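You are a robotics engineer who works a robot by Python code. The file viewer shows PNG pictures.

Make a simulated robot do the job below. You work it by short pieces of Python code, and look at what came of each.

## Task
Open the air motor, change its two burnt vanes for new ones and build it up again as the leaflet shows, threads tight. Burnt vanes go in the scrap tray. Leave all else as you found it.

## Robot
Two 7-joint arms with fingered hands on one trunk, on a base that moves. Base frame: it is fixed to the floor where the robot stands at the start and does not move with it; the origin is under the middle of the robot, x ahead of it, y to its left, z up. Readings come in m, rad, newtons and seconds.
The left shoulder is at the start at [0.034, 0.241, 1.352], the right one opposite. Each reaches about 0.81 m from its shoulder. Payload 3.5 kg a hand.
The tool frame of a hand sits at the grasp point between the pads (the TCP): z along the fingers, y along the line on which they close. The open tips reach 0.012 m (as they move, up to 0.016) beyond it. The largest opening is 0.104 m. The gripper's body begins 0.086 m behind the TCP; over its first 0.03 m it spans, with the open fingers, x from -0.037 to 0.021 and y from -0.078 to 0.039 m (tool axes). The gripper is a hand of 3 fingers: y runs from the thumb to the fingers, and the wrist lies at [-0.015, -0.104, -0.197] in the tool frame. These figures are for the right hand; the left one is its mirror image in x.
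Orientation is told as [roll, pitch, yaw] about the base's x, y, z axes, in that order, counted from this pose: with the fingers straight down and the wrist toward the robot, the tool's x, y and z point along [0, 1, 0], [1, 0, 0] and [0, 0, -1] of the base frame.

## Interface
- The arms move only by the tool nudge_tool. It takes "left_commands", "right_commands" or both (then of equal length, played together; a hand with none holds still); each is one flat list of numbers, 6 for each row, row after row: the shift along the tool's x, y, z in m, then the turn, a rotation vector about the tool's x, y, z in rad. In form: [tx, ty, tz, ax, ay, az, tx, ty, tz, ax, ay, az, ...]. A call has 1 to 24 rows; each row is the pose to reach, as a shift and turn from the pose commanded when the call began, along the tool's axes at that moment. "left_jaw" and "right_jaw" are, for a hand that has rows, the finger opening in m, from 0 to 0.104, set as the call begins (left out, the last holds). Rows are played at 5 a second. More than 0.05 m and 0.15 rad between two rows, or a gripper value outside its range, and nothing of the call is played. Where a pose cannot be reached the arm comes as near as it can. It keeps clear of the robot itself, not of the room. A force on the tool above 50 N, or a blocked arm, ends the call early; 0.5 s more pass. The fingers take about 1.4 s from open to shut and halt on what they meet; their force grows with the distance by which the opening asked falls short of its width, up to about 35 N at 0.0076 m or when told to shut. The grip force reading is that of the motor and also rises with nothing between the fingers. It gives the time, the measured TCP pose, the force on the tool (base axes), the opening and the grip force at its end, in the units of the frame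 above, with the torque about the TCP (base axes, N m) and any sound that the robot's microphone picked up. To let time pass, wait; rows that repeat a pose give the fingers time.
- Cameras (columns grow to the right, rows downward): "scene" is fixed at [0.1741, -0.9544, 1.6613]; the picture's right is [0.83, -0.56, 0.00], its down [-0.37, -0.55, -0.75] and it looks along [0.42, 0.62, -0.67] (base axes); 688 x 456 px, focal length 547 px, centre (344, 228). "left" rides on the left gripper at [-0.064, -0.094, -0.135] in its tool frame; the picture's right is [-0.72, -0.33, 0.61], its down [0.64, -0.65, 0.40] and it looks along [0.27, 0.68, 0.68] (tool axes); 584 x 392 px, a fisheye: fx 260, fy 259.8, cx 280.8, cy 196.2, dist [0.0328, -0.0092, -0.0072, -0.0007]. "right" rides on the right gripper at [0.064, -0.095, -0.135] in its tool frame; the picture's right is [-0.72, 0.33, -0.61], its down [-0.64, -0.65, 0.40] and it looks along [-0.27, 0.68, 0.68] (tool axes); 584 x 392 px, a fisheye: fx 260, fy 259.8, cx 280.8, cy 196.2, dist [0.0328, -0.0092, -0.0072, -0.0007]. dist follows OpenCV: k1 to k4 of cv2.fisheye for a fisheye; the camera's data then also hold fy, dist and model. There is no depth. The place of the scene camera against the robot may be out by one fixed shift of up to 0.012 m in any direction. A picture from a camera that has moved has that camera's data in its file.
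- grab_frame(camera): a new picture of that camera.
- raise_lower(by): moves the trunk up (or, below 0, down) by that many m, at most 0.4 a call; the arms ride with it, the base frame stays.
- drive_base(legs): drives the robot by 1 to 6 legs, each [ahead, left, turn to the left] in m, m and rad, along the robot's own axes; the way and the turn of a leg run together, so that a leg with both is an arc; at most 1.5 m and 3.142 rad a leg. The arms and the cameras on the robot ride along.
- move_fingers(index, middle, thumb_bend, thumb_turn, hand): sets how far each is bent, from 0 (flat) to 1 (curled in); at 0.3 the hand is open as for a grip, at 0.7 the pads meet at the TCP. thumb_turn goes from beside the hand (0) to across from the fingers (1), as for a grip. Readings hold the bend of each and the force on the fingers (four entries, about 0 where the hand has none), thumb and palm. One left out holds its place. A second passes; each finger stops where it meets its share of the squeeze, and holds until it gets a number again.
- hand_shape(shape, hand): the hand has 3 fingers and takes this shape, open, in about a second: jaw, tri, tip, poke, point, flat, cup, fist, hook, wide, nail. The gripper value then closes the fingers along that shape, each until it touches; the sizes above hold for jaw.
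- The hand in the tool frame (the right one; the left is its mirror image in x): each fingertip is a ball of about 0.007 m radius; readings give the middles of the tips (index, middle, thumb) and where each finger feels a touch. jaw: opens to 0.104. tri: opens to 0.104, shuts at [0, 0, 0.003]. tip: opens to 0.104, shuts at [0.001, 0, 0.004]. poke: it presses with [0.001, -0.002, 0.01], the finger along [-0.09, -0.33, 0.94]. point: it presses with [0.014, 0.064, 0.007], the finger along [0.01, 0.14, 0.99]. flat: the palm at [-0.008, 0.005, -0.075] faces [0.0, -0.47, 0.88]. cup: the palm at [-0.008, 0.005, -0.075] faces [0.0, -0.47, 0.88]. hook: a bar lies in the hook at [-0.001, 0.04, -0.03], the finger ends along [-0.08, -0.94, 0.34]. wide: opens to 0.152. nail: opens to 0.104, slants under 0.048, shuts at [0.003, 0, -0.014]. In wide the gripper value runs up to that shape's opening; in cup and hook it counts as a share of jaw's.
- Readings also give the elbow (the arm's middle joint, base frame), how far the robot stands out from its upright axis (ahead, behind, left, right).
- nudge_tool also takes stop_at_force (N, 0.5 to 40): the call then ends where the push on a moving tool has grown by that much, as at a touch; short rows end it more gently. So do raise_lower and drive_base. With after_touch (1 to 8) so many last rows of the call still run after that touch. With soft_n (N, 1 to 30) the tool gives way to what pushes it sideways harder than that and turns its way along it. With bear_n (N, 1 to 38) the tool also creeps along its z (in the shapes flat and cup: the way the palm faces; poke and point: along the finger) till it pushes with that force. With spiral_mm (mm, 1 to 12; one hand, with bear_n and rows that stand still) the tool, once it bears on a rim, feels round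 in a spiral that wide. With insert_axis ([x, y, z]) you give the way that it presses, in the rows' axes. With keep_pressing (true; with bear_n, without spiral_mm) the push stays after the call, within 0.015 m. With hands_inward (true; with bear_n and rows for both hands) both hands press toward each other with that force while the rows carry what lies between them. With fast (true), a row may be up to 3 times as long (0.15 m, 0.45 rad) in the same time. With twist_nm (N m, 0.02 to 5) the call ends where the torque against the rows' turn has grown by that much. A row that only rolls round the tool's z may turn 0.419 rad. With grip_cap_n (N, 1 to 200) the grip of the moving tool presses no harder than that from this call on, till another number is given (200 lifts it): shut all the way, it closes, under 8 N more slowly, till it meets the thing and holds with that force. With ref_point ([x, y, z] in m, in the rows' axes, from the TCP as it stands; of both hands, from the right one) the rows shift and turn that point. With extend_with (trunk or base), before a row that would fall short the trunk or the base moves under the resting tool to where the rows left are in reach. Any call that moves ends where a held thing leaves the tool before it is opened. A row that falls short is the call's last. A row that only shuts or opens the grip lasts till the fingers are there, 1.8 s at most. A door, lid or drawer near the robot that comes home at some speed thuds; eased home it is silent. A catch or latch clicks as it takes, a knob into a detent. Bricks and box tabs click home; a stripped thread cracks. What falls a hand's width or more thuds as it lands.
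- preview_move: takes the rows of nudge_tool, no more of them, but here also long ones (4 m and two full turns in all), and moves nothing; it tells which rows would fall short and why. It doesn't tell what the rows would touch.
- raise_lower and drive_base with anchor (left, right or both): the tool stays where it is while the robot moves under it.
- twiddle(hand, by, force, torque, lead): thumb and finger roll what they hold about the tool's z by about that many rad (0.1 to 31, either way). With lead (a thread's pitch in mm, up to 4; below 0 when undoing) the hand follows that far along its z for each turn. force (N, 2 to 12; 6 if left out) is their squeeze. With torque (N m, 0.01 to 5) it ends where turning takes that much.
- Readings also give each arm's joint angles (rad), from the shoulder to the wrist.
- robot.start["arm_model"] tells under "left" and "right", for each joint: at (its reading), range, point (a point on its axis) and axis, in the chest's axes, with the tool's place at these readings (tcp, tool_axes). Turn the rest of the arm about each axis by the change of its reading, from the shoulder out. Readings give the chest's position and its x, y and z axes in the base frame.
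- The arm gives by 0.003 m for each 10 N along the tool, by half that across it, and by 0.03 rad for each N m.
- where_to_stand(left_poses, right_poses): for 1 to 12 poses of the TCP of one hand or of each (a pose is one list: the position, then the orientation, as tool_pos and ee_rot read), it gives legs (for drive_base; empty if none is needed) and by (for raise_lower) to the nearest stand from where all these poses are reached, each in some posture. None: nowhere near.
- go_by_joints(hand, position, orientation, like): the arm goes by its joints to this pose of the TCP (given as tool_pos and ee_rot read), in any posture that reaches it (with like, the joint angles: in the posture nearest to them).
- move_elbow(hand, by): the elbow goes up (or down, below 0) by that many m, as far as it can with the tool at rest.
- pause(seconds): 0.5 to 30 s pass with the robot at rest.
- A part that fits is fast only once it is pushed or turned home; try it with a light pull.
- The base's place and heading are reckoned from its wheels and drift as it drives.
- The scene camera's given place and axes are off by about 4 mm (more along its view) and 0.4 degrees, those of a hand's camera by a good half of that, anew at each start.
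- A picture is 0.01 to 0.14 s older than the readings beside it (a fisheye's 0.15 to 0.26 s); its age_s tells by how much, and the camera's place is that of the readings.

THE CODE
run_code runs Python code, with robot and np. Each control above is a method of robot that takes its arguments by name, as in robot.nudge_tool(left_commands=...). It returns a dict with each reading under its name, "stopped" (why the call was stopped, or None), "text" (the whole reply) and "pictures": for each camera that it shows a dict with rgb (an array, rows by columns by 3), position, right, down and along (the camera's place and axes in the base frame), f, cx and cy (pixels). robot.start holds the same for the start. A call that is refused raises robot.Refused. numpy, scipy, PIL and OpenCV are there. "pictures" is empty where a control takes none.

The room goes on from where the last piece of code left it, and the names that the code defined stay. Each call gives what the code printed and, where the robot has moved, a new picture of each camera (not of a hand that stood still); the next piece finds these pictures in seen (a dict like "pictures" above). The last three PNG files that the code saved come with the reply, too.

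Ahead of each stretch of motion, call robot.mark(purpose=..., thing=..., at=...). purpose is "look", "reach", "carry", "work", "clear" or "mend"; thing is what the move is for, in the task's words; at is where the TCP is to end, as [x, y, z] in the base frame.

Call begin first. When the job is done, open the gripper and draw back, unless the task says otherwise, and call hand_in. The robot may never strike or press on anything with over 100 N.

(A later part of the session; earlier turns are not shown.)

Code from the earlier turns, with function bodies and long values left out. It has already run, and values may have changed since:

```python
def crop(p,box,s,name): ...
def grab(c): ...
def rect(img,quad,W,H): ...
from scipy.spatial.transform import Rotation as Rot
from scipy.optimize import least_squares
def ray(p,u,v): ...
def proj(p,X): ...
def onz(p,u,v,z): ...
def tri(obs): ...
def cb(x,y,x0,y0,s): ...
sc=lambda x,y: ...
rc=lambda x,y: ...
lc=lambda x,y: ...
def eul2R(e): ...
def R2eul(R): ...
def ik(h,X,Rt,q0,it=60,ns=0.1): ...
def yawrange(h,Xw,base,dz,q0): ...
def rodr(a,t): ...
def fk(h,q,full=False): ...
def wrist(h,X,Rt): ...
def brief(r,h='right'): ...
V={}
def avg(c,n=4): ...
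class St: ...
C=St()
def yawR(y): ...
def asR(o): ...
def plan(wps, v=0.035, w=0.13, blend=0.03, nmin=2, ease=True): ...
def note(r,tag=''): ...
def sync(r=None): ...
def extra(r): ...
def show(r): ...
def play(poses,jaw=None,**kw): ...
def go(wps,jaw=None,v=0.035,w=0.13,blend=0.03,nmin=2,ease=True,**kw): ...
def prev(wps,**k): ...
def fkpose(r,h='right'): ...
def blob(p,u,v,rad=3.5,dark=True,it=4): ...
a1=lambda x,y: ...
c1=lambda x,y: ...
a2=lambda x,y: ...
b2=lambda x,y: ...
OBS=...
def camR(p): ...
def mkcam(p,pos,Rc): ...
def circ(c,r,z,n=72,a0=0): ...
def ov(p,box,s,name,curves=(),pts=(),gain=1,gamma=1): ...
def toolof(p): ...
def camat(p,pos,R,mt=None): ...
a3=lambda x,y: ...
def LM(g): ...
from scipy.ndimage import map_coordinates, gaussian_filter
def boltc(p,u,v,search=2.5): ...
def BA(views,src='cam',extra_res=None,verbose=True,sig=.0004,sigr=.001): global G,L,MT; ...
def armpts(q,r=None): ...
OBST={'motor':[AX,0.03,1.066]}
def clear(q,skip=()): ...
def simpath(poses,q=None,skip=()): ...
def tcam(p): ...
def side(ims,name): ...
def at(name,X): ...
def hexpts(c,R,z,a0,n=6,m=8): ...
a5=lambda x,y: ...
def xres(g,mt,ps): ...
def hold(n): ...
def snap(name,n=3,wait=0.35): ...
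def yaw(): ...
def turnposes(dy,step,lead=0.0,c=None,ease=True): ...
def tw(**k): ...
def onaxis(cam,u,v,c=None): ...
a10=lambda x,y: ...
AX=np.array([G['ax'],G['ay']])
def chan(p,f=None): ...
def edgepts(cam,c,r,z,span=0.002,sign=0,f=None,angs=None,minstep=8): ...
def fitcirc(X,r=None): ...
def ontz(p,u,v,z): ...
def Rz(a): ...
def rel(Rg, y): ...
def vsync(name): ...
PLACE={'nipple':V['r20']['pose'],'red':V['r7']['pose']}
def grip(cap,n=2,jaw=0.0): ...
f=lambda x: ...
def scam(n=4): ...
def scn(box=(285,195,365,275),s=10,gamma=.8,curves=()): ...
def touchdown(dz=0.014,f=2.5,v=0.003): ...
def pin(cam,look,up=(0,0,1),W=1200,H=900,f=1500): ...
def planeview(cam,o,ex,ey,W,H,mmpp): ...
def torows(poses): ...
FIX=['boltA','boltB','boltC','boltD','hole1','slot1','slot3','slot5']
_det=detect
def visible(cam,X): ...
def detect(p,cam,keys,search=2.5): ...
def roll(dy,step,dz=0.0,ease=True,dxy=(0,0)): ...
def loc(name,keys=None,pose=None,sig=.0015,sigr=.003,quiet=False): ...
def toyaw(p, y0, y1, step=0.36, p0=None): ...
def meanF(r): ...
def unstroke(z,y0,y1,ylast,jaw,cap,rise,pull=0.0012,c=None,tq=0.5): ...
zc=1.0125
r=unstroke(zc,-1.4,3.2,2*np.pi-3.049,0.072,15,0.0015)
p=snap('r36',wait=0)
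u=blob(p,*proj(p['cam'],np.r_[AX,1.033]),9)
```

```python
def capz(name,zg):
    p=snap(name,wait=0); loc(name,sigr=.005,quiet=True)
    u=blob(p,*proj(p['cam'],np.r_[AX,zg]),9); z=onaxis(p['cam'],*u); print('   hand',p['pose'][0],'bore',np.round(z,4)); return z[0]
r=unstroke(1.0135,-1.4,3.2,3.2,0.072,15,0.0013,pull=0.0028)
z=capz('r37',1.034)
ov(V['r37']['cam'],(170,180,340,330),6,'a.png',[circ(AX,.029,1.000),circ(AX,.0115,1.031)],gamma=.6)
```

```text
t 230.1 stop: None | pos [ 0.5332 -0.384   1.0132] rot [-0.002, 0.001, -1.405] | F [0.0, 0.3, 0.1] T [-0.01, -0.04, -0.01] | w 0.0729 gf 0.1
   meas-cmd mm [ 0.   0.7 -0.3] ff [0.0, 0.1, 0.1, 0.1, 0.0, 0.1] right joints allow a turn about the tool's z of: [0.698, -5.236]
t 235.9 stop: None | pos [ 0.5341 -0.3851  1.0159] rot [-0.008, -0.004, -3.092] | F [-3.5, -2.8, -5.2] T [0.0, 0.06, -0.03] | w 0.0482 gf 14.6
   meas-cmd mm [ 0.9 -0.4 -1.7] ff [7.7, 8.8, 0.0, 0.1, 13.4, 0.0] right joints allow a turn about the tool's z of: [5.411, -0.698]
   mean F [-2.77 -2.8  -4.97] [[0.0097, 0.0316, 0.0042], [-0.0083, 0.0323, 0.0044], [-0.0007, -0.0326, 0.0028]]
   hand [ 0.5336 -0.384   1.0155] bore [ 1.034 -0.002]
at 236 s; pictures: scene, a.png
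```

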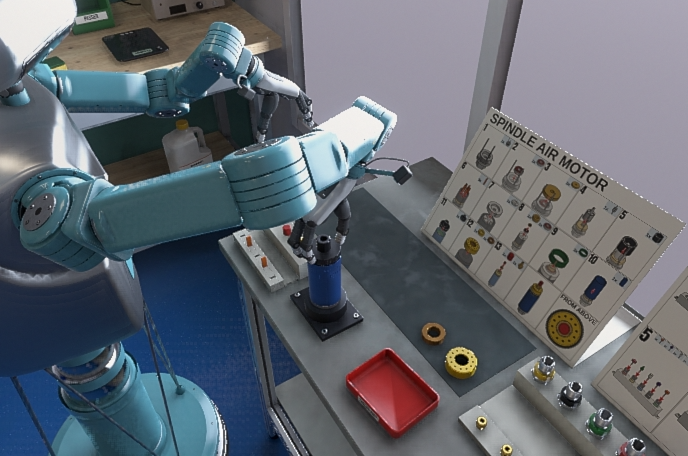

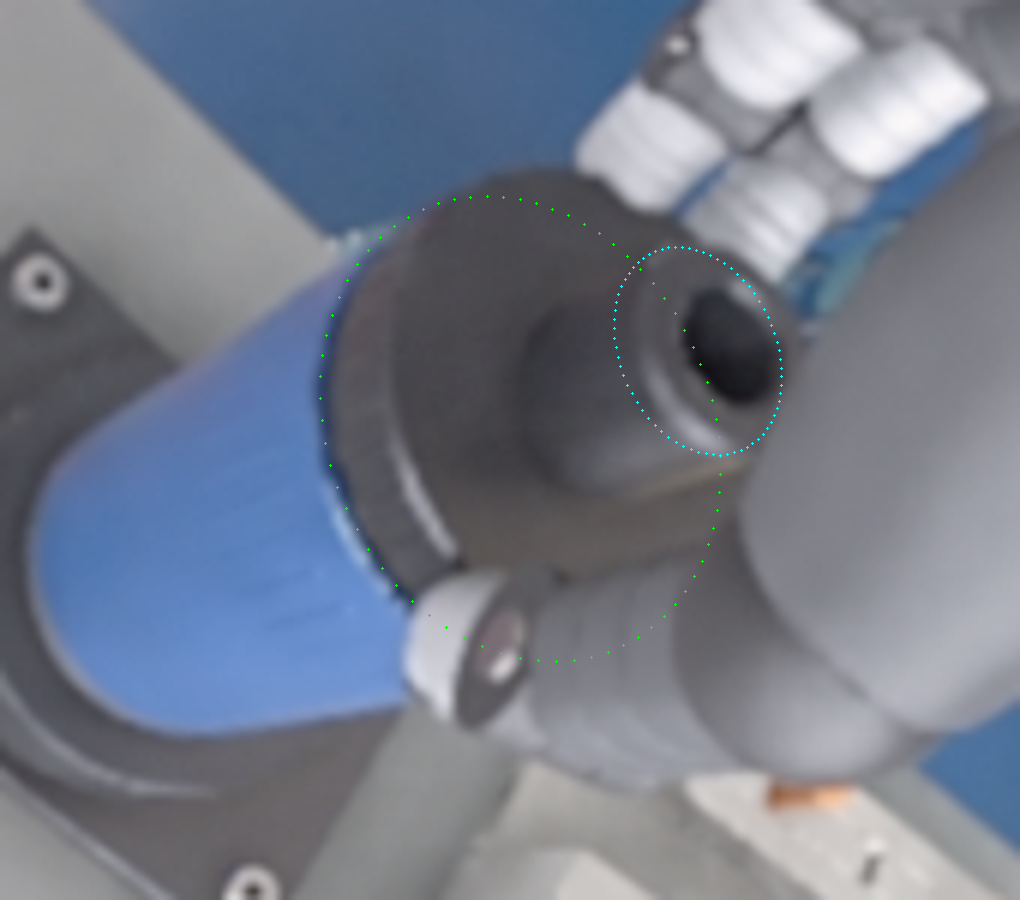

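```python
zc=1.0146
for i in range(3):
    r=unstroke(zc,-1.4,3.2,3.2,0.072,15,0.0011,pull=0.003)
    z=capz('r38_%d'%i,z+0.0012); zc+=0.0011
    if r['stopped'] or meanF(r)[2]>-2.8: break
print(i)
ov(V['r38_%d'%i]['cam'],(170,180,340,330),6,'a.png',[circ(AX,.029,1.000),circ(AX,.0115,1.031)],gamma=.6)
```

```text
t 241.3 stop: None | pos [ 0.5329 -0.3836  1.0157] rot [-0.004, 0.005, -1.404] | F [0.8, 0.0, 1.1] T [-0.02, -0.01, 0.03] | w 0.073 gf 0.0
   meas-cmd mm [-0.3  1.1  1.1] ff [0.0, 0.0, 0.1, 0.0, 0.0, 0.0] right joints allow a turn about the tool's z of: [0.698, -5.236]
t 246.8 stop: None | pos [ 0.533  -0.3836  1.0175] rot [-0.008, -0.006, -3.086] | F [-1.3, -2.3, -4.2] T [0.0, -0.07, -0.02] | w 0.0487 gf 14.8
   meas-cmd mm [-0.2  1.1 -1.2] ff [7.5, 7.2, 0.0, 0.0, 12.9, 0.0] right joints allow a turn about the tool's z of: [5.411, -0.698]
   mean F [-1.94 -2.23 -4.75] [[0.0091, 0.0322, 0.0046], [-0.0078, 0.0319, 0.004], [0.0013, -0.0329, 0.0033]]
   hand [ 0.5332 -0.3833  1.0166] bore [ 1.0356 -0.0018]
t 252.2 stop: None | pos [ 0.5338 -0.3845  1.0152] rot [-0.002, 0.002, -1.403] | F [0.4, 0.0, 0.1] T [0.0, 0.01, 0.02] | w 0.0729 gf 0.0
   meas-cmd mm [ 0.6  0.2 -0.5] ff [0.0, 0.0, 0.0, 0.0, 0.0, 0.1] right joints allow a turn about the tool's z of: [0.698, -5.236]
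t 258.0 stop: None | pos [ 0.5334 -0.3841  1.0179] rot [0.003, -0.008, -3.083] | F [-0.7, -0.6, -1.0] T [-0.01, 0.01, -0.01] | w 0.0485 gf 14.8
   meas-cmd mm [ 0.2  0.6 -1.9] ff [6.5, 8.0, 0.1, 0.0, 13.7, 0.0] right joints allow a turn about the tool's z of: [5.411, -0.698]
   mean F [-0.43 -1.33 -1.4 ] [[0.0086, 0.0318, 0.0039], [-0.0093, 0.032, 0.0043], [-0.0007, -0.0335, 0.0033]]
   hand [ 0.5332 -0.3841  1.019 ] bore [ 1.0391 -0.0037]
1
at 258 s; pictures: scene, right, a.png
```

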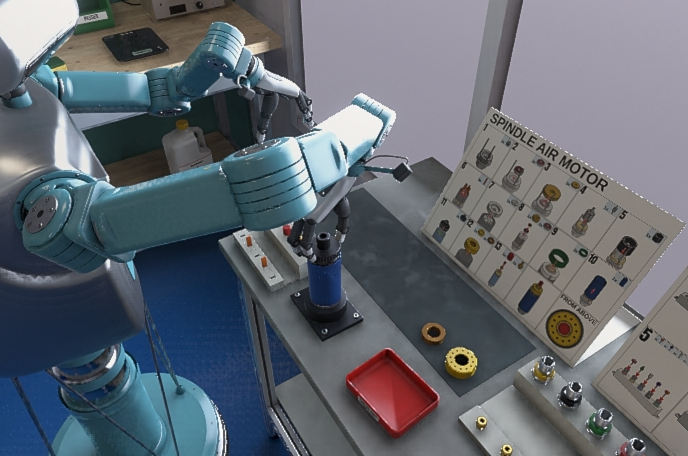

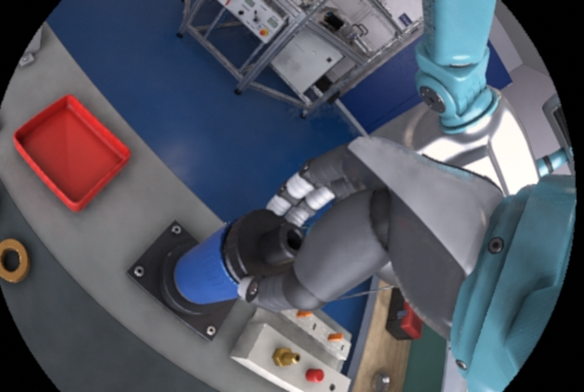

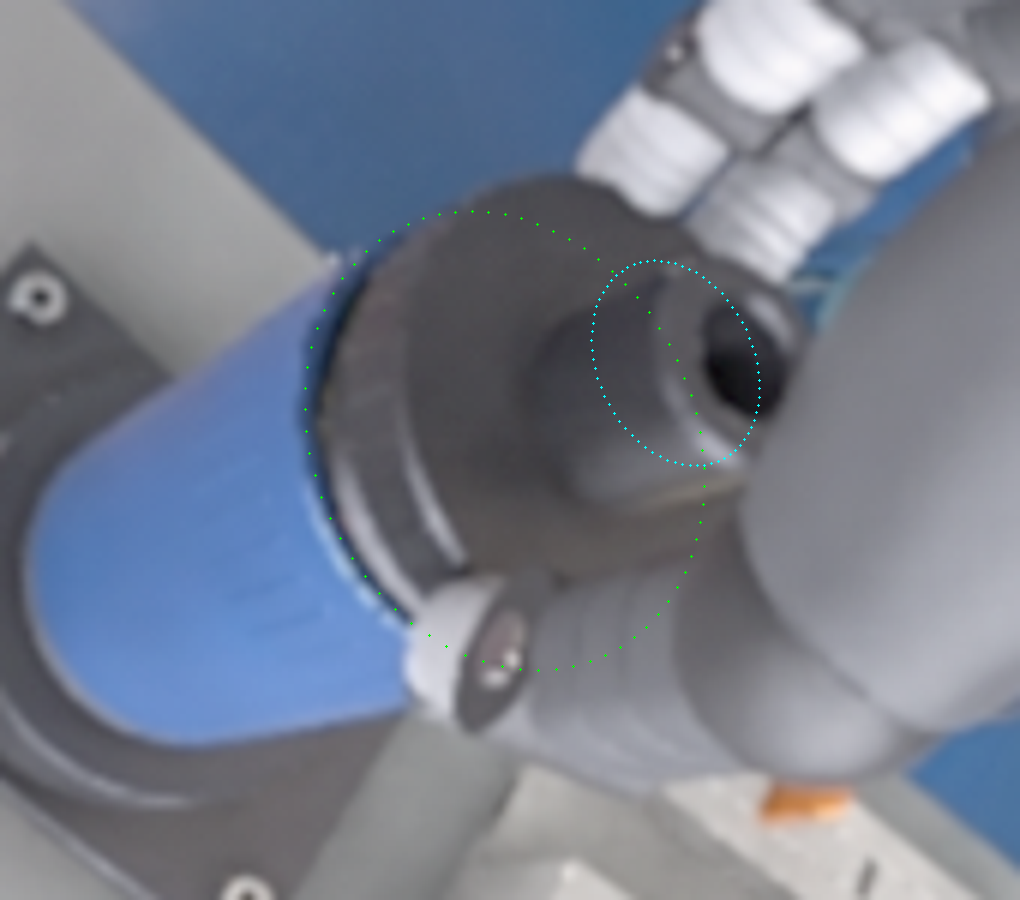

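```python
robot.mark(purpose='carry',thing='black end cap to the mat',at=[0.74,-0.50,0.875])
def gos(wps,**k):
    # a move that ends with one still row, so that the picture is of the hand at rest
    kk={a:k.pop(a) for a in list(k) if a in('v','w','blend','nmin','ease')}
    ps=plan(wps,**kk); return play(ps+[ps[-1]],**k)
r=gos([(C.p+[0,0,0.03],None)],v=0.008,stop_at_force=6)
print(r['right_fingertips'],r.get('right_touch'))
p=snap('r39',wait=0); loc('r39',sigr=.005)
side([ov(p['cam'],(170,190,330,325),6,None,gamma=.6),scn(gamma=.6)],'a.png')
```

```text
t 259.9 stop: None | pos [ 0.5334 -0.3844  1.0499] rot [0.002, -0.005, -3.085] | F [-0.6, -0.4, -1.4] T [0.01, -0.01, -0.02] | w 0.0485 gf 15.3
   meas-cmd mm [0.2 0.3 0.1] ff [6.0, 8.0, 0.1, 0.0, 14.2, 0.0] right joints allow a turn about the tool's z of: [5.411, -0.524]
[[0.0086, 0.0318, 0.0039], [-0.0093, 0.032, 0.0043], [-0.0007, -0.0335, 0.0033]] [[0.0079, 0.0259, 0.0046], [-0.0093, 0.027, 0.0047], [0.0, -0.0289, 0.0033]]
r39 vis pos [ 0.5333 -0.3834  1.0494] eul [ 0.0011 -0.0038 -3.084 ] vis-cmd [ 0.1  1.3 -0.4] vis-meas [-0.1  1.  -0.5] {'boltB': 0.1, 'boltC': 0.1, 'boltD': 0.0, 'slot1': 0.1, 'slot3': 0.1}
at 260 s; pictures: scene, right, a.png
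```

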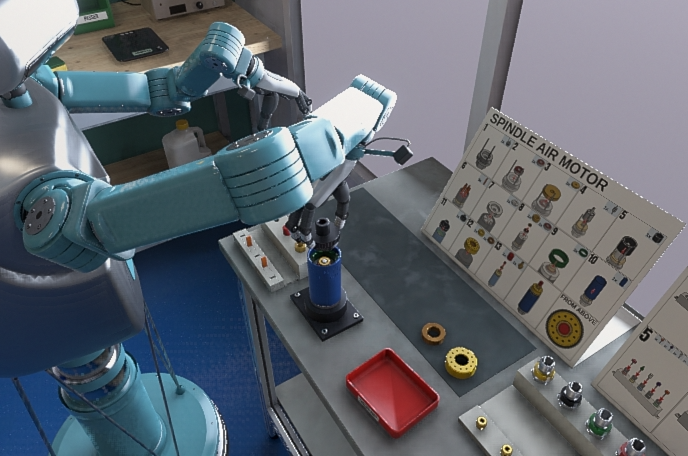

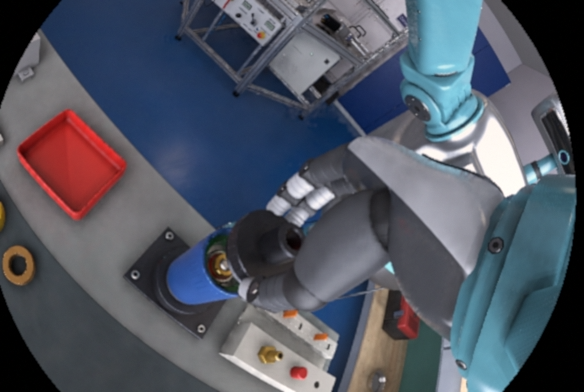

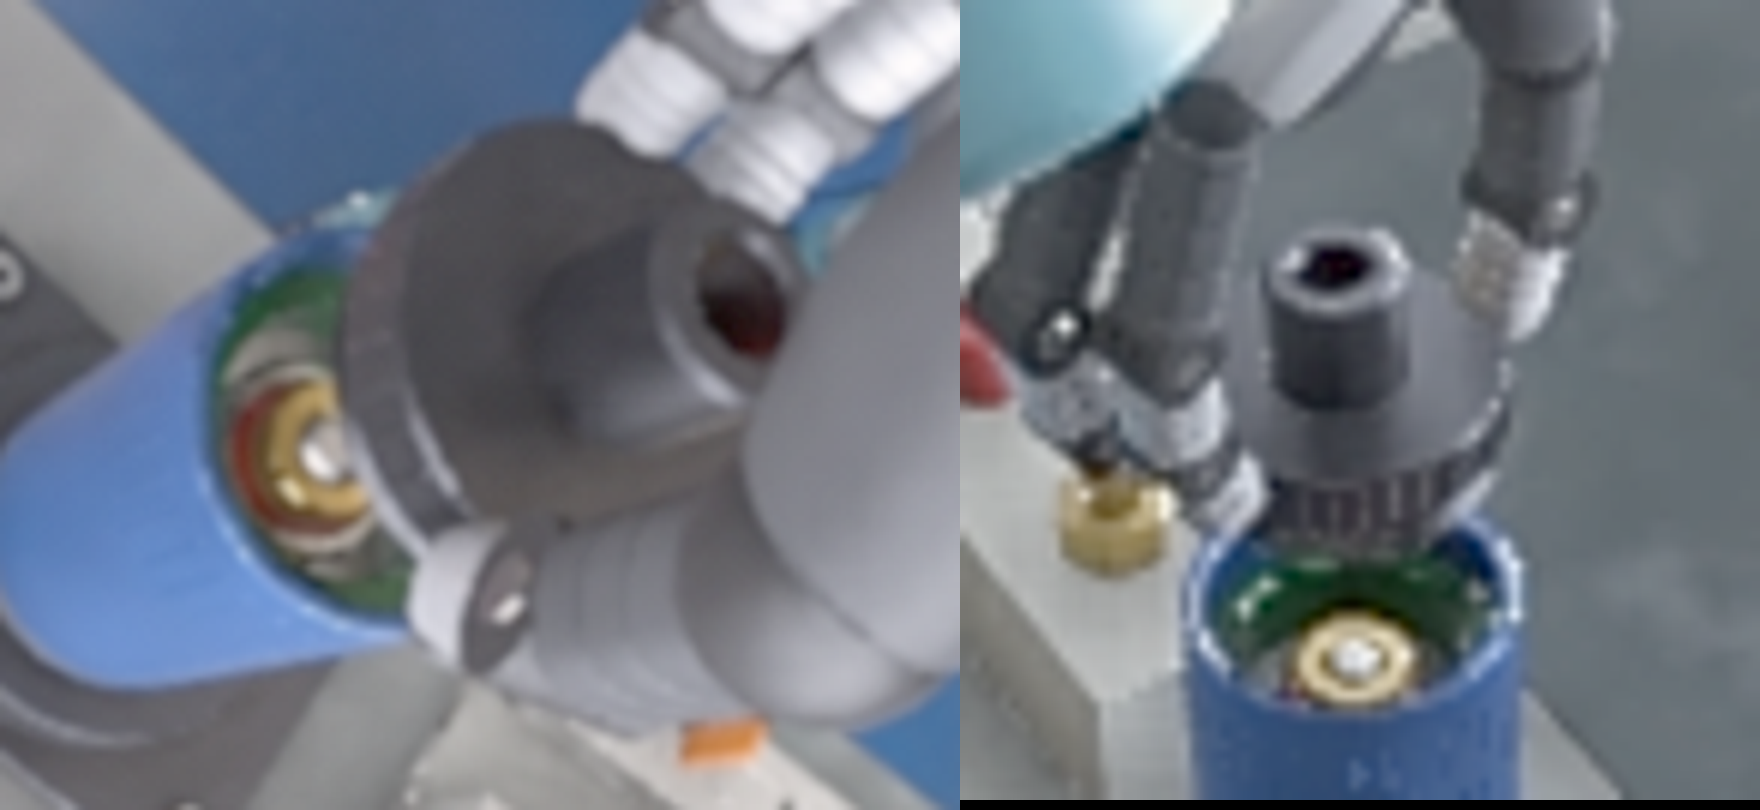

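```python
vsync('r39'); OBST['motor'][2]=1.0
wp=[((0.58,-0.42,1.06),1.8),((0.68,-0.47,1.02),0.4),((0.735,-0.485,0.94),-0.1),((0.735,-0.485,0.883),-0.1)]
print(simpath(plan(wp,w=.148))); rr=prev(wp,w=.148)
if 'every row' in rr['text']:
    ps=plan(wp,w=.148,blend=.05); print(len(ps))
    r=play(ps)
    r=touchdown(0.02,f=4); print(r.get('right_touch'))
    p=snap('r40',wait=0); ov(p,(170,180,340,330),6,'a.png',gamma=.6)
```

```text
(array([-0.9896,  2.3476,  0.4504,  1.3502,  1.6115, -0.3309,  0.7421]), np.float64(7.956821168720875e-06), (np.float64(0.06), 'motor', 9))
26 rows: every row is in reach
right fingertips at the last pose, as now bent (base frame): [[0.767, -0.479, 0.879], [0.766, -0.497, 0.879], [0.701, -0.482, 0.88]]
26
t 265.2 stop: None | pos [ 0.7348 -0.485   0.9166] rot [0.008, -0.001, -0.097] | F [0.3, -0.2, -0.9] T [-0.02, -0.04, 0.02] | w 0.0485 gf 15.2
   meas-cmd mm [-0.2 -0.  -0.5] ff [6.4, 7.5, 0.0, 0.1, 13.8, 0.1] right joints allow a turn about the tool's z of: [0.0, -0.698]
t 266.5 stop: None | pos [ 0.735  -0.4864  0.8823] rot [0.006, -0.001, -0.097] | F [-0.4, 0.2, -0.8] T [-0.01, 0.03, -0.03] | w 0.0482 gf 15.1
   meas-cmd mm [ 0.  -1.4 -0.7] ff [7.2, 7.6, 0.0, 0.0, 13.9, 0.0] right joints allow a turn about the tool's z of: [0.0, 0.0]
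t 267.9 stop: stopped in row 5 (right hand): the force on the tool changed by as much as was asked; the commanded pose now lies on the row's line, as far along as the tool got | pos [ 0.735  -0.4847  0.875 ] rot [0.006, -0.003, -0.097] | F [-0.2, -0.1, 0.2] T [-0.04, -0.06, 0.01] | w 0.0482 gf 15.0
   meas-cmd mm [0. 0. 0.] ff [7.8, 7.7, 0.0, 0.0, 14.4, 0.0] right joints allow a turn about the tool's z of: [0.0, 0.0] / stopped in row 5 (right hand): the force on the tool changed by as much as was asked; the commanded pose now lies on the row's line, as far along as the tool got
[[0.0077, 0.0257, 0.0043], [-0.008, 0.0276, 0.0035], [-0.0002, -0.0297, 0.0033]]
at 268 s; pictures: scene, right, a.png
```

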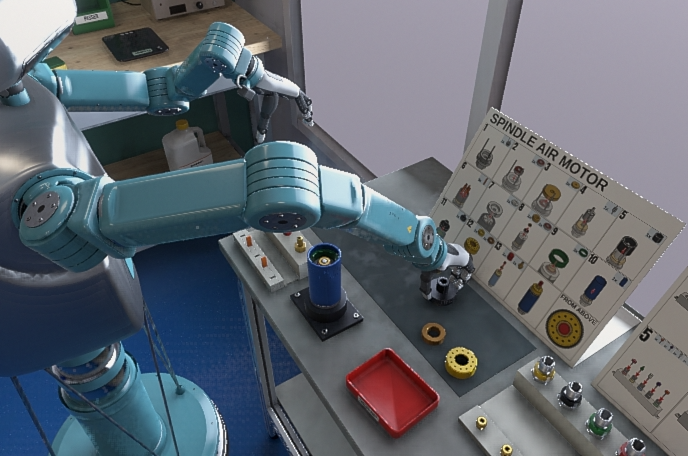

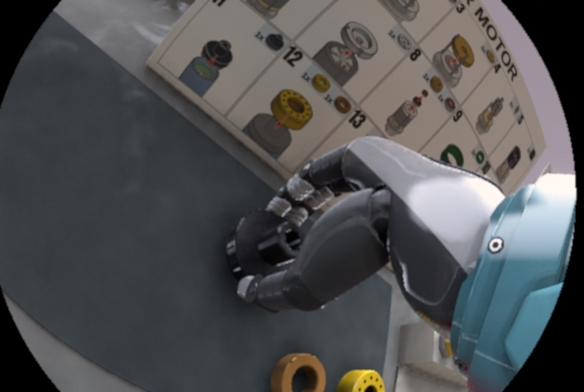

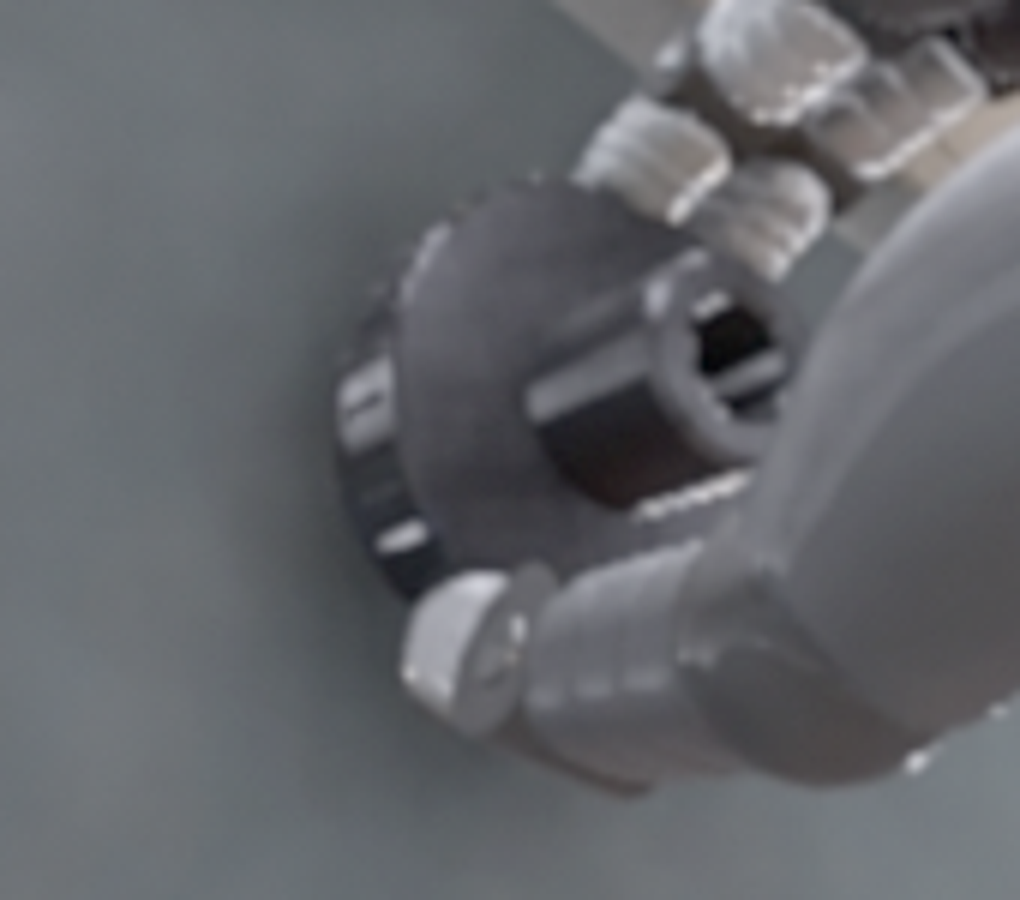

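```python
PLACE['cap']=(C.p.copy(),C.R.copy())
robot.mark(purpose='clear',thing='black end cap',at=[0.735,-0.485,0.92])
ps=hold(2)+plan([(C.p+[0,0,0.04],None)],v=0.02,ease=False)
r=play(ps,jaw=0.074)
p=snap('r41',wait=0); im1=ov(p,(170,180,340,330),5,None,gamma=.6)
robot.mark(purpose='reach',thing='blue housing',at=[AX[0],AX[1],0.99])
y0=-1.4
wp=[((0.70,-0.47,0.99),-0.3),((AX[0]+.03,AX[1]-.015,1.05),y0*.8),((AX[0],AX[1],1.04),y0),((AX[0],AX[1],1.02),y0)]
print(simpath(plan(wp)))
r=gos(wp,blend=0.04)
p=snap('r42',wait=0); loc('r42'); vsync('r42')
cv=[circ(AX,.029,1.000),circ(AX,.0255,1.000),circ(AX,.029,0.89)]
ov(p['cam'],(160,190,310,320),8,'b.png',cv,gamma=.7); im1.save('a.png')
```

```text
t 270.4 stop: None | pos [ 0.7342 -0.484   0.9162] rot [-0.001, 0.002, -0.105] | F [0.1, 0.3, -0.9] T [-0.04, -0.03, 0.04] | w 0.0757 gf 0.1
   meas-cmd mm [-0.8  0.7  1.2] ff [0.0, 0.1, 0.1, 0.0, 0.1, 0.1] right joints allow a turn about the tool's z of: [0.0, 0.0]
(array([-0.5246,  2.4221,  0.6481,  2.1947,  1.6118, -1.5776,  2.5563]), np.float64(4.29408324438812e-05), (np.float64(0.06), 'motor', 14))
t 273.6 stop: None | pos [ 0.5342 -0.3844  1.0211] rot [0.001, -0.002, -1.4] | F [-0.5, -0.7, 0.5] T [-0.01, 0.0, 0.03] | w 0.0757 gf 0.0
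   meas-cmd mm [1.  0.3 1.1] ff [0.0, 0.0, 0.0, 0.1, 0.0, 0.0] right joints allow a turn about the tool's z of: [0.698, -5.236]
r42 vis pos [ 0.535  -0.3845  1.0202] eul [ 0.0017 -0.0026 -1.4004] vis-cmd [1.8 0.3 0.2] vis-meas [ 0.8 -0.1 -0.9] {'boltA': 0.1, 'boltC': 0.0, 'boltD': 0.1}
at 274 s; pictures: scene, right, b.png, a.png
```

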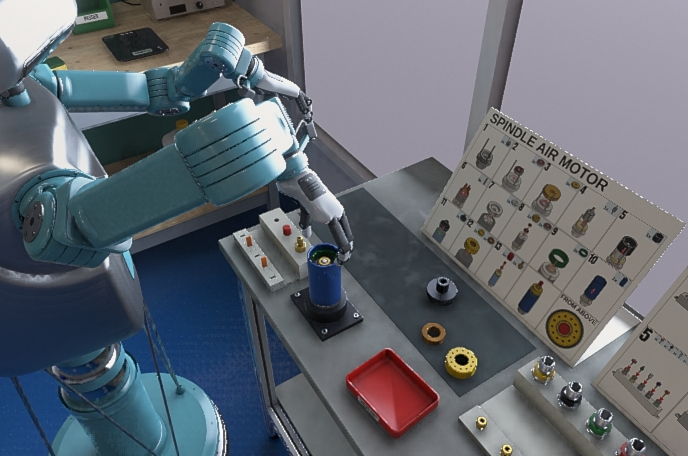

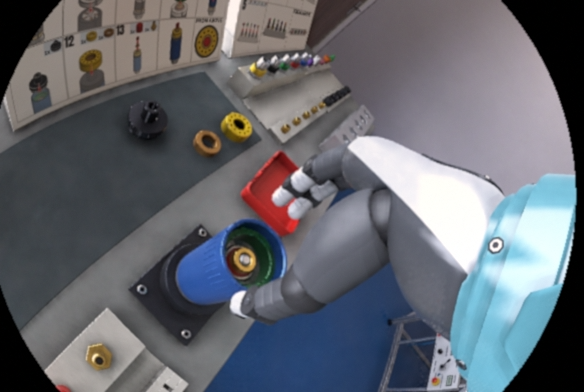

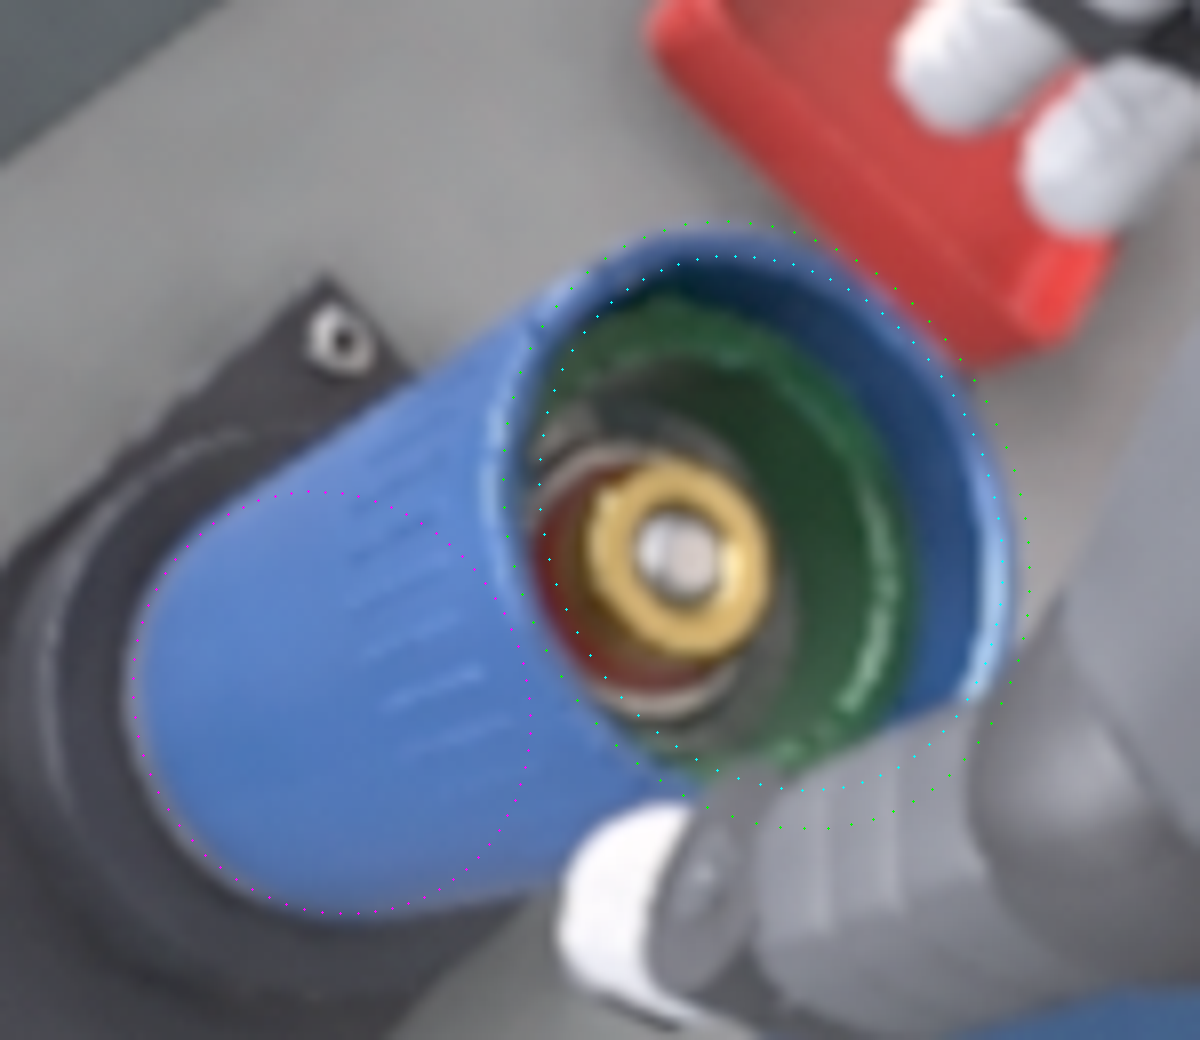

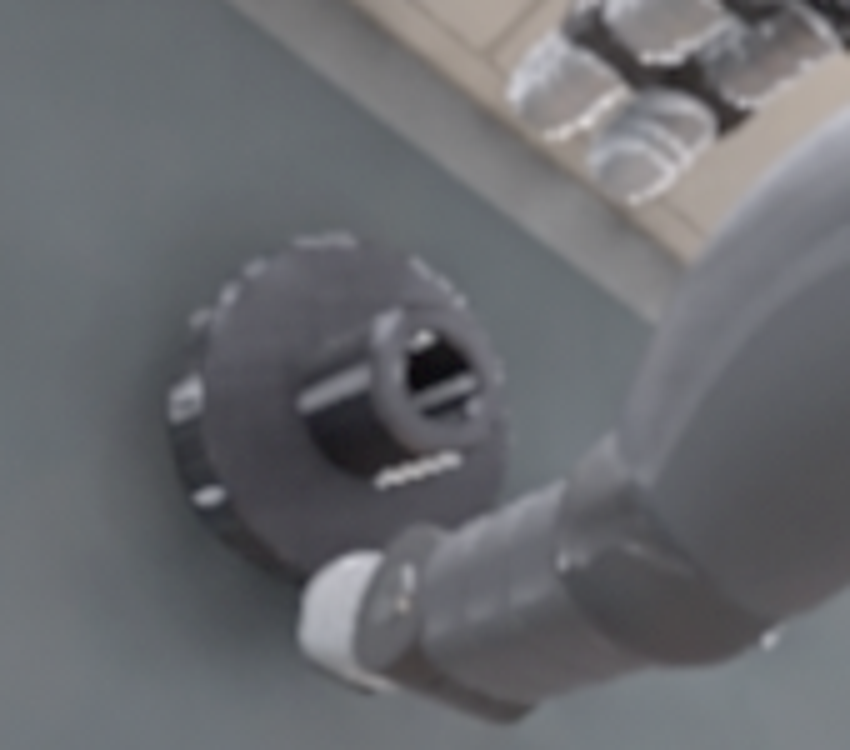

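```python
r=go([((AX[0],AX[1],0.982),y0)],v=0.02)
r=grip(28,4)
robot.mark(purpose='work',thing='unscrew the blue housing',at=[AX[0],AX[1],0.987])
for tq in(0.25,0.15,0.15,0.15):
    r=play(roll(0.3,0.03),twist_nm=tq); print('   tips',r['right_fingertips'])
    if not r['stopped']: break
p=snap('r43',wait=0); loc('r43',sigr=.01); ov(p['cam'],(150,170,340,330),6,'a.png',gamma=.7)
```

```text
t 274.6 stop: None | pos [ 0.5333 -0.3844  0.9829] rot [-0.007, 0.003, -1.4] | F [0.0, 0.4, -0.5] T [-0.02, 0.0, 0.02] | w 0.0757 gf 0.1
   meas-cmd mm [0.1 0.3 0.9] ff [0.0, 0.0, 0.1, 0.0, 0.0, 0.0] right joints allow a turn about the tool's z of: [0.698, -5.236]
t 276.5 stop: None | pos [ 0.533  -0.3846  0.9828] rot [-0.007, 0.003, -1.4] | F [-1.2, -1.4, 0.3] T [0.06, 0.02, 0.01] | w 0.0463 gf 28.0
   meas-cmd mm [-0.2  0.1  0.8] ff [12.8, 14.4, 0.1, 0.0, 26.6, 0.0] right joints allow a turn about the tool's z of: [0.698, -5.236]
   tips [[0.0087, 0.0323, 0.004], [-0.0089, 0.0317, 0.0042], [0.0001, -0.0329, 0.0026]] touch [[0.0087, 0.0285, 0.004], [-0.0083, 0.0288, 0.0039], [-0.0004, -0.029, 0.003]]
t 278.5 stop: stopped in row 5 (right hand): the torque grew by the amount asked; the commanded pose is now the measured one | pos [ 0.5324 -0.3861  0.9824] rot [-0.006, -0.005, -1.289] | F [0.1, -1.1, -0.2] T [0.0, -0.02, -0.22] | w 0.0421 gf 28.0
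   meas-cmd mm [0. 0. 0.] ff [13.9, 15.4, 0.1, 0.1, 28.3, 0.1] right joints allow a turn about the tool's z of: [0.698, -5.236] / stopped in row 5 (right hand): the torque grew by the amount asked; the commanded pose is now the measured one
   tips [[0.0088, 0.0302, 0.0038], [-0.0096, 0.0305, 0.0041], [0.0046, -0.0305, 0.0028]]
t 281.6 stop: None | pos [ 0.5322 -0.3845  0.9835] rot [-0.005, -0.01, -0.993] | F [2.7, -0.3, 2.3] T [0.0, -0.02, -0.14] | w 0.0416 gf 27.7
   meas-cmd mm [-0.2  1.6  1.1] ff [13.1, 17.0, 0.1, 0.0, 28.0, 0.0] right joints allow a turn about the tool's z of: [1.047, -4.887]
   tips [[0.0087, 0.0298, 0.0039], [-0.0096, 0.0305, 0.0041], [0.0002, -0.0305, 0.0038]]
r43 vis pos [ 0.5322 -0.3843  0.9828] eul [-0.0021 -0.0125 -1.009 ] vis-cmd [-0.2  1.8  0.4] vis-meas [-0.   0.2 -0.7] {'boltA': 0.1, 'boltD': 0.1}
at 282 s; pictures: scene, right, a.png
```

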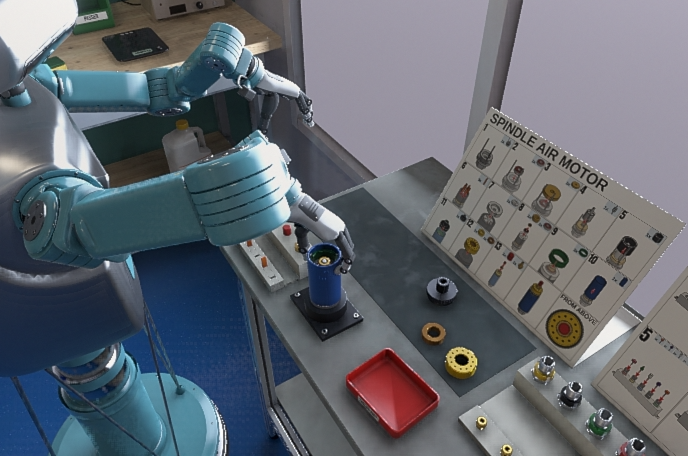

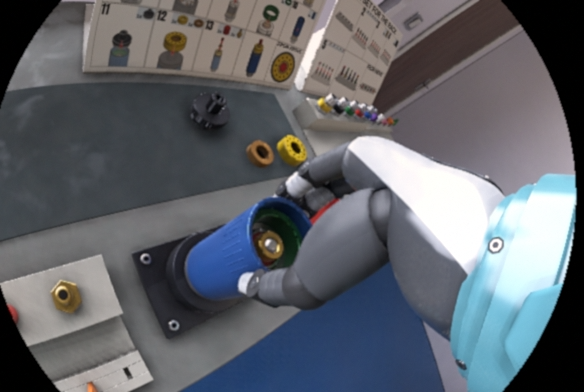

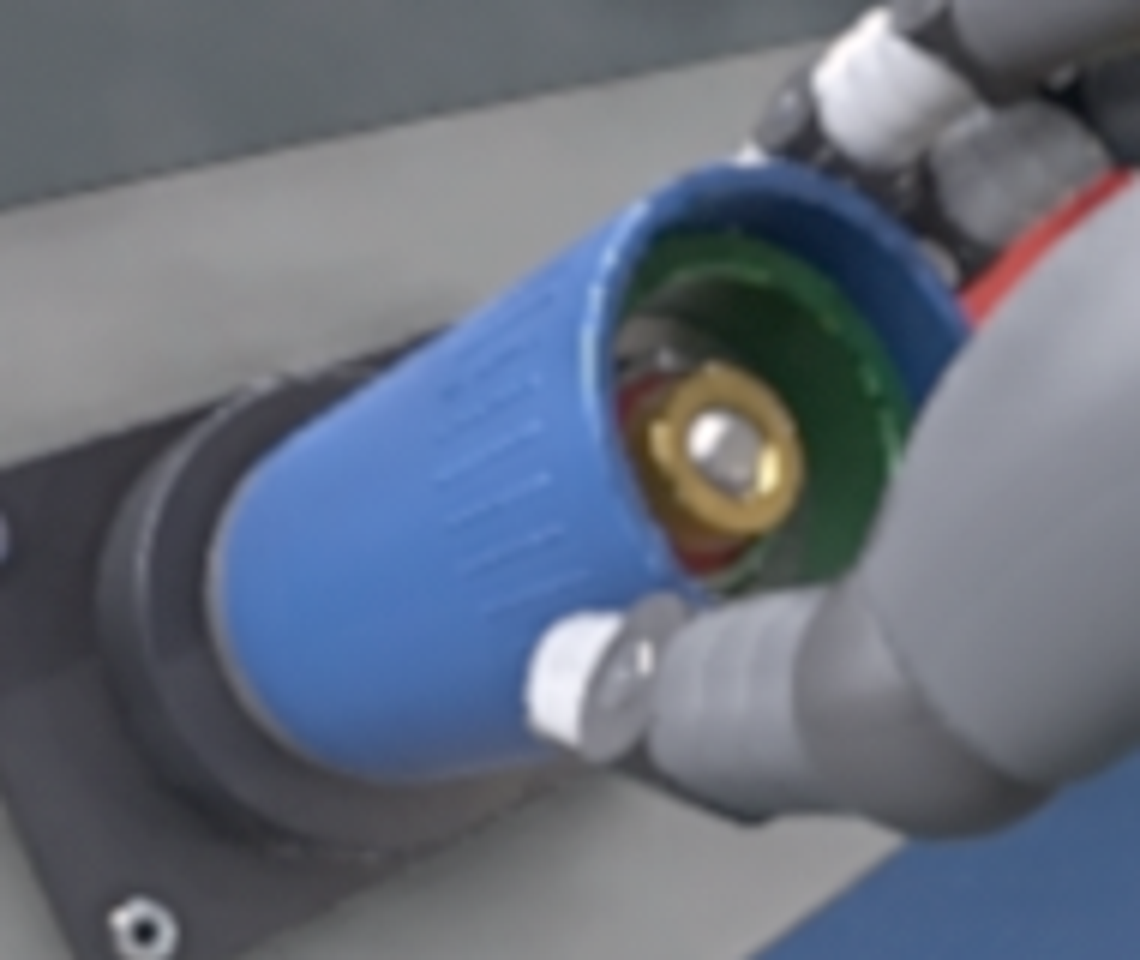

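```python
ps=roll(3.2-yaw(),0.32,0.0012,dxy=(0.0005,0.0007)); ps+=[ps[-1]]*2
r=play(ps,twist_nm=0.5,grip_cap_n=15); print(meanF(r),r['right_fingertips'],r.get('right_touch'))
def houz(name,zg):
    p=snap(name,wait=0); loc(name,sigr=.005,quiet=True); cam=p['cam']
    fb=lambda im:im[...,2]-im[...,0]
    yv=np.degrees(np.arctan2(*(cam['position'][:2]-AX)[::-1]))
    out=[]
    for a in yv+np.arange(-50,51,10):
        zz=zg+np.linspace(-.005,.005,81); X=np.c_[np.full(81,AX[0]+.0288*np.cos(np.radians(a))),np.full(81,AX[1]+.0288*np.sin(np.radians(a))),zz]
        uv=proj(cam,X); pr=map_coordinates(chan(cam,fb),[uv[:,1],uv[:,0]],order=3); out.append(zz[np.gradient(pr).argmax()])
    print('   hand',p['pose'][0],'housing bottom',np.round(np.median(out),4),np.round(np.std(out),4)); return np.median(out)
z=houz('r44',0.891)
ov(V['r44']['cam'],(150,170,340,330),6,'a.png',[circ(AX,.0288,.9995),circ(AX,.0288,.89)],gamma=.7)
```

```text
t 285.0 stop: None | pos [ 0.5313 -0.3843  0.9843] rot [0.0, -0.006, -3.074] | F [-1.0, -0.8, 0.1] T [-0.03, -0.08, -0.03] | w 0.0463 gf 14.9
   meas-cmd mm [-1.6  1.1  0.7] ff [9.0, 9.0, 0.1, 0.1, 15.6, 0.0] right joints allow a turn about the tool's z of: [5.236, -0.698]
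[-0.35 -0.88 -0.28] [[0.0088, 0.0313, 0.0035], [-0.0088, 0.0304, 0.0045], [0.0024, -0.0316, 0.0029]] [[0.0071, 0.0269, 0.0043], [-0.0078, 0.0264, 0.0034], [0.003, -0.0298, 0.0034]]
   hand [ 0.5319 -0.3837  0.9838] housing bottom 0.8936 0.0012
at 285 s; pictures: scene, right, a.png
```

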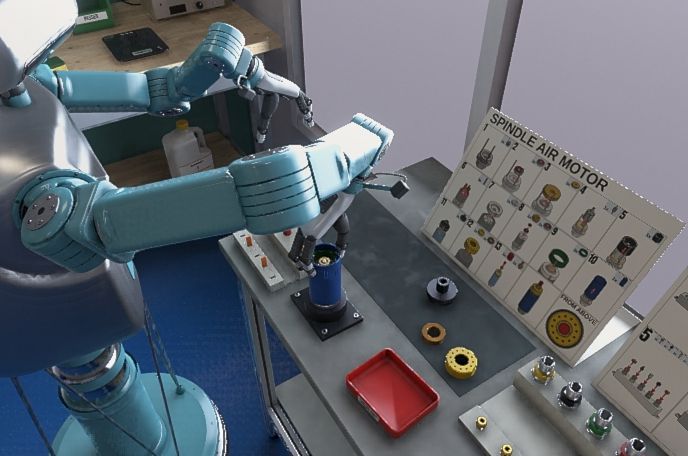

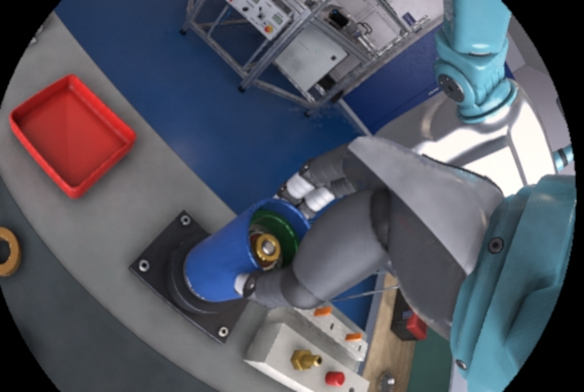

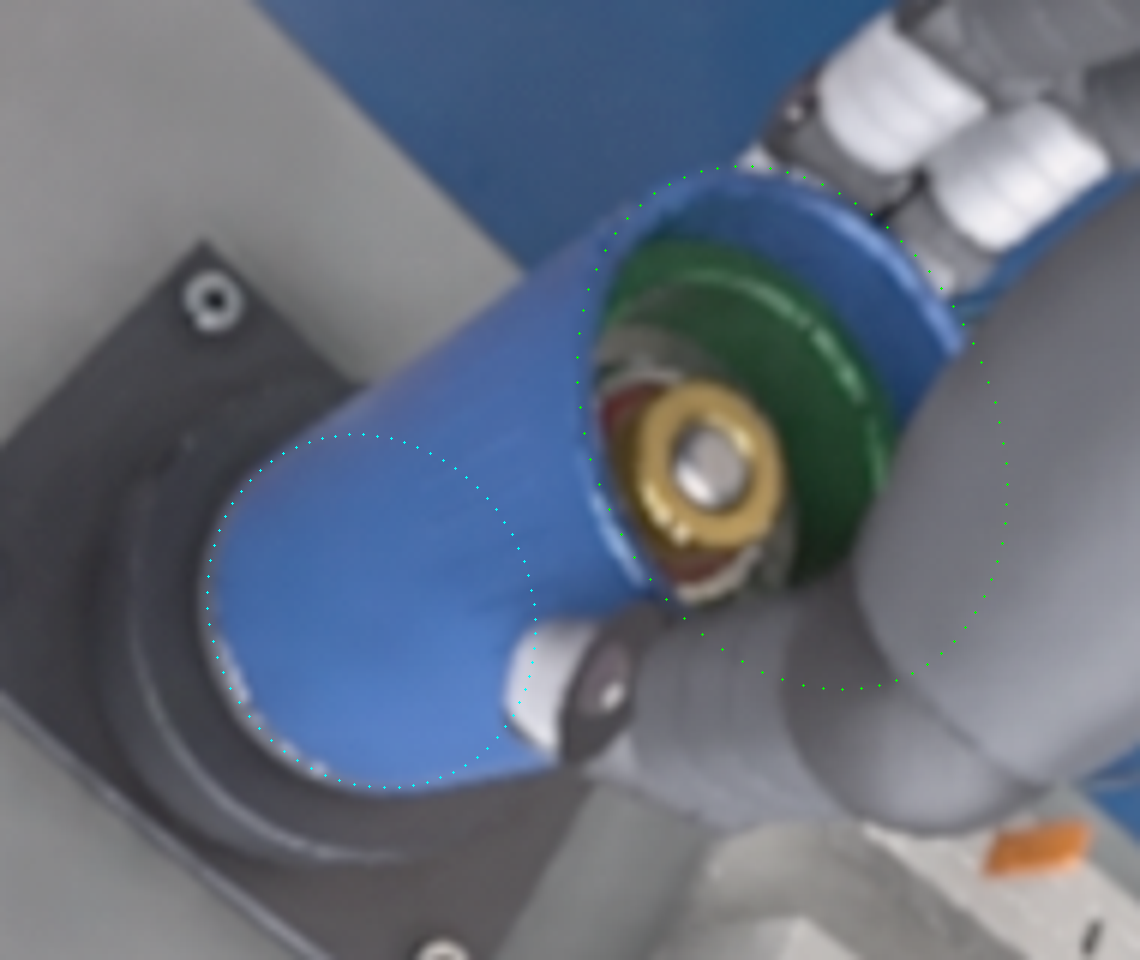

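```python
zc=0.9835; yl=3.2
for i in range(5):
    r=unstroke(zc,-1.4,3.2,yl,0.072,15,0.0011,pull=0.0035 if i>0 else 0.002)
    z=houz('r45_%d'%i,z+0.0011); zc+=0.0011
    if r['stopped'] or (i>0 and meanF(r)[2]>-3.6): break
print(i)
ov(V['r45_%d'%i]['cam'],(150,170,340,330),6,'a.png',[circ(AX,.0288,.9995),circ(AX,.0288,.89)],gamma=.7)
```

```text
t 289.8 stop: None | pos [ 0.5338 -0.3829  0.9849] rot [-0.009, -0.003, -1.398] | F [-0.1, 0.0, 0.8] T [0.01, -0.02, 0.05] | w 0.0734 gf 0.0
   meas-cmd mm [0.6 1.8 1.4] ff [0.0, 0.1, 0.0, 0.0, 0.0, 0.0] right joints allow a turn about the tool's z of: [0.698, -5.236]
t 296.1 stop: None | pos [ 0.5329 -0.3819  0.9872] rot [0.003, -0.008, -3.076] | F [0.0, -1.0, -1.1] T [0.0, -0.03, -0.08] | w 0.0469 gf 15.3
   meas-cmd mm [-0.3  2.8  0.6] ff [7.4, 6.9, 0.0, 0.0, 14.6, 0.0] right joints allow a turn about the tool's z of: [5.236, -0.698]
   mean F [ 1.49 -1.47 -0.63] [[0.0091, 0.0315, 0.0039], [-0.0088, 0.0313, 0.0028], [0.0021, -0.0299, 0.0029]]
   hand [ 0.533  -0.3821  0.9854] housing bottom 0.8956 0.0015
t 300.9 stop: None | pos [ 0.5332 -0.3829  0.9839] rot [-0.003, -0.01, -1.397] | F [1.1, 0.4, 0.7] T [0.01, -0.01, 0.02] | w 0.0711 gf 0.0
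   meas-cmd mm [ 0.   1.8 -0.7] ff [0.0, 0.0, 0.0, 0.1, 0.0, 0.0] right joints allow a turn about the tool's z of: [0.698, -5.236]
t 306.8 stop: None | pos [ 0.5334 -0.3837  0.9882] rot [0.003, -0.009, -3.078] | F [1.5, -4.6, -6.2] T [0.02, -0.02, -0.01] | w 0.0491 gf 14.5
   meas-cmd mm [ 0.2  1.  -1. ] ff [7.7, 7.2, 0.1, 0.0, 14.3, 0.0] right joints allow a turn about the tool's z of: [5.236, -0.698]
   mean F [-0.2  -4.17 -6.37] [[0.0088, 0.0334, 0.0042], [-0.0089, 0.0315, 0.004], [0.0031, -0.0336, 0.0036]]
   hand [ 0.5327 -0.3825  0.9869] housing bottom 0.8973 0.0012
t 311.8 stop: None | pos [ 0.5328 -0.3823  0.9863] rot [-0.008, -0.005, -1.4] | F [-0.6, -0.2, 0.0] T [-0.01, 0.01, 0.02] | w 0.0735 gf 0.2
   meas-cmd mm [-0.4  2.4  0.6] ff [0.0, 0.1, 0.1, 0.0, 0.0, 0.0] right joints allow a turn about the tool's z of: [0.698, -5.236]
t 317.7 stop: None | pos [ 0.5338 -0.3846  0.9888] rot [0.001, -0.004, -3.085] | F [1.1, -2.4, -7.3] T [-0.04, -0.04, -0.06] | w 0.0504 gf 14.8
   meas-cmd mm [ 0.6  0.1 -1.5] ff [6.3, 6.4, 0.0, 0.1, 14.0, 0.0] right joints allow a turn about the tool's z of: [5.236, -0.698]
   mean F [ 0.67 -2.38 -7.19] [[0.0089, 0.0331, 0.004], [-0.0086, 0.0346, 0.0035], [0.0, -0.0321, 0.0024]]
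   hand [ 0.5341 -0.3845  0.9879] housing bottom 0.8984 0.0017
t 323.2 stop: None | pos [ 0.5332 -0.3831  0.9889] rot [-0.006, -0.008, -1.402] | F [0.3, 0.6, 1.1] T [-0.02, 0.0, 0.02] | w 0.0708 gf 0.0
   meas-cmd mm [0.  1.6 2.1] ff [0.1, 0.0, 0.0, 0.0, 0.0, 0.0] right joints allow a turn about the tool's z of: [0.698, -5.236]
t 328.8 stop: None | pos [ 0.5323 -0.3821  0.992 ] rot [0.01, -0.01, -3.08] | F [-0.4, 0.8, -1.1] T [-0.01, 0.11, 0.04] | w 0.0438 gf 15.1
   meas-cmd mm [-0.9  2.6  0.6] ff [7.0, 7.0, 0.0, 0.0, 13.6, 0.0] right joints allow a turn about the tool's z of: [5.236, -0.698]
   mean F [-1.36  1.56 -1.17] [[0.0087, 0.029, 0.0041], [-0.0081, 0.0303, 0.0044], [-0.0006, -0.0305, 0.0025]]
   hand [ 0.5324 -0.382   0.9916] housing bottom 0.8989 0.0009
3
at 329 s; pictures: scene, right, a.png
```

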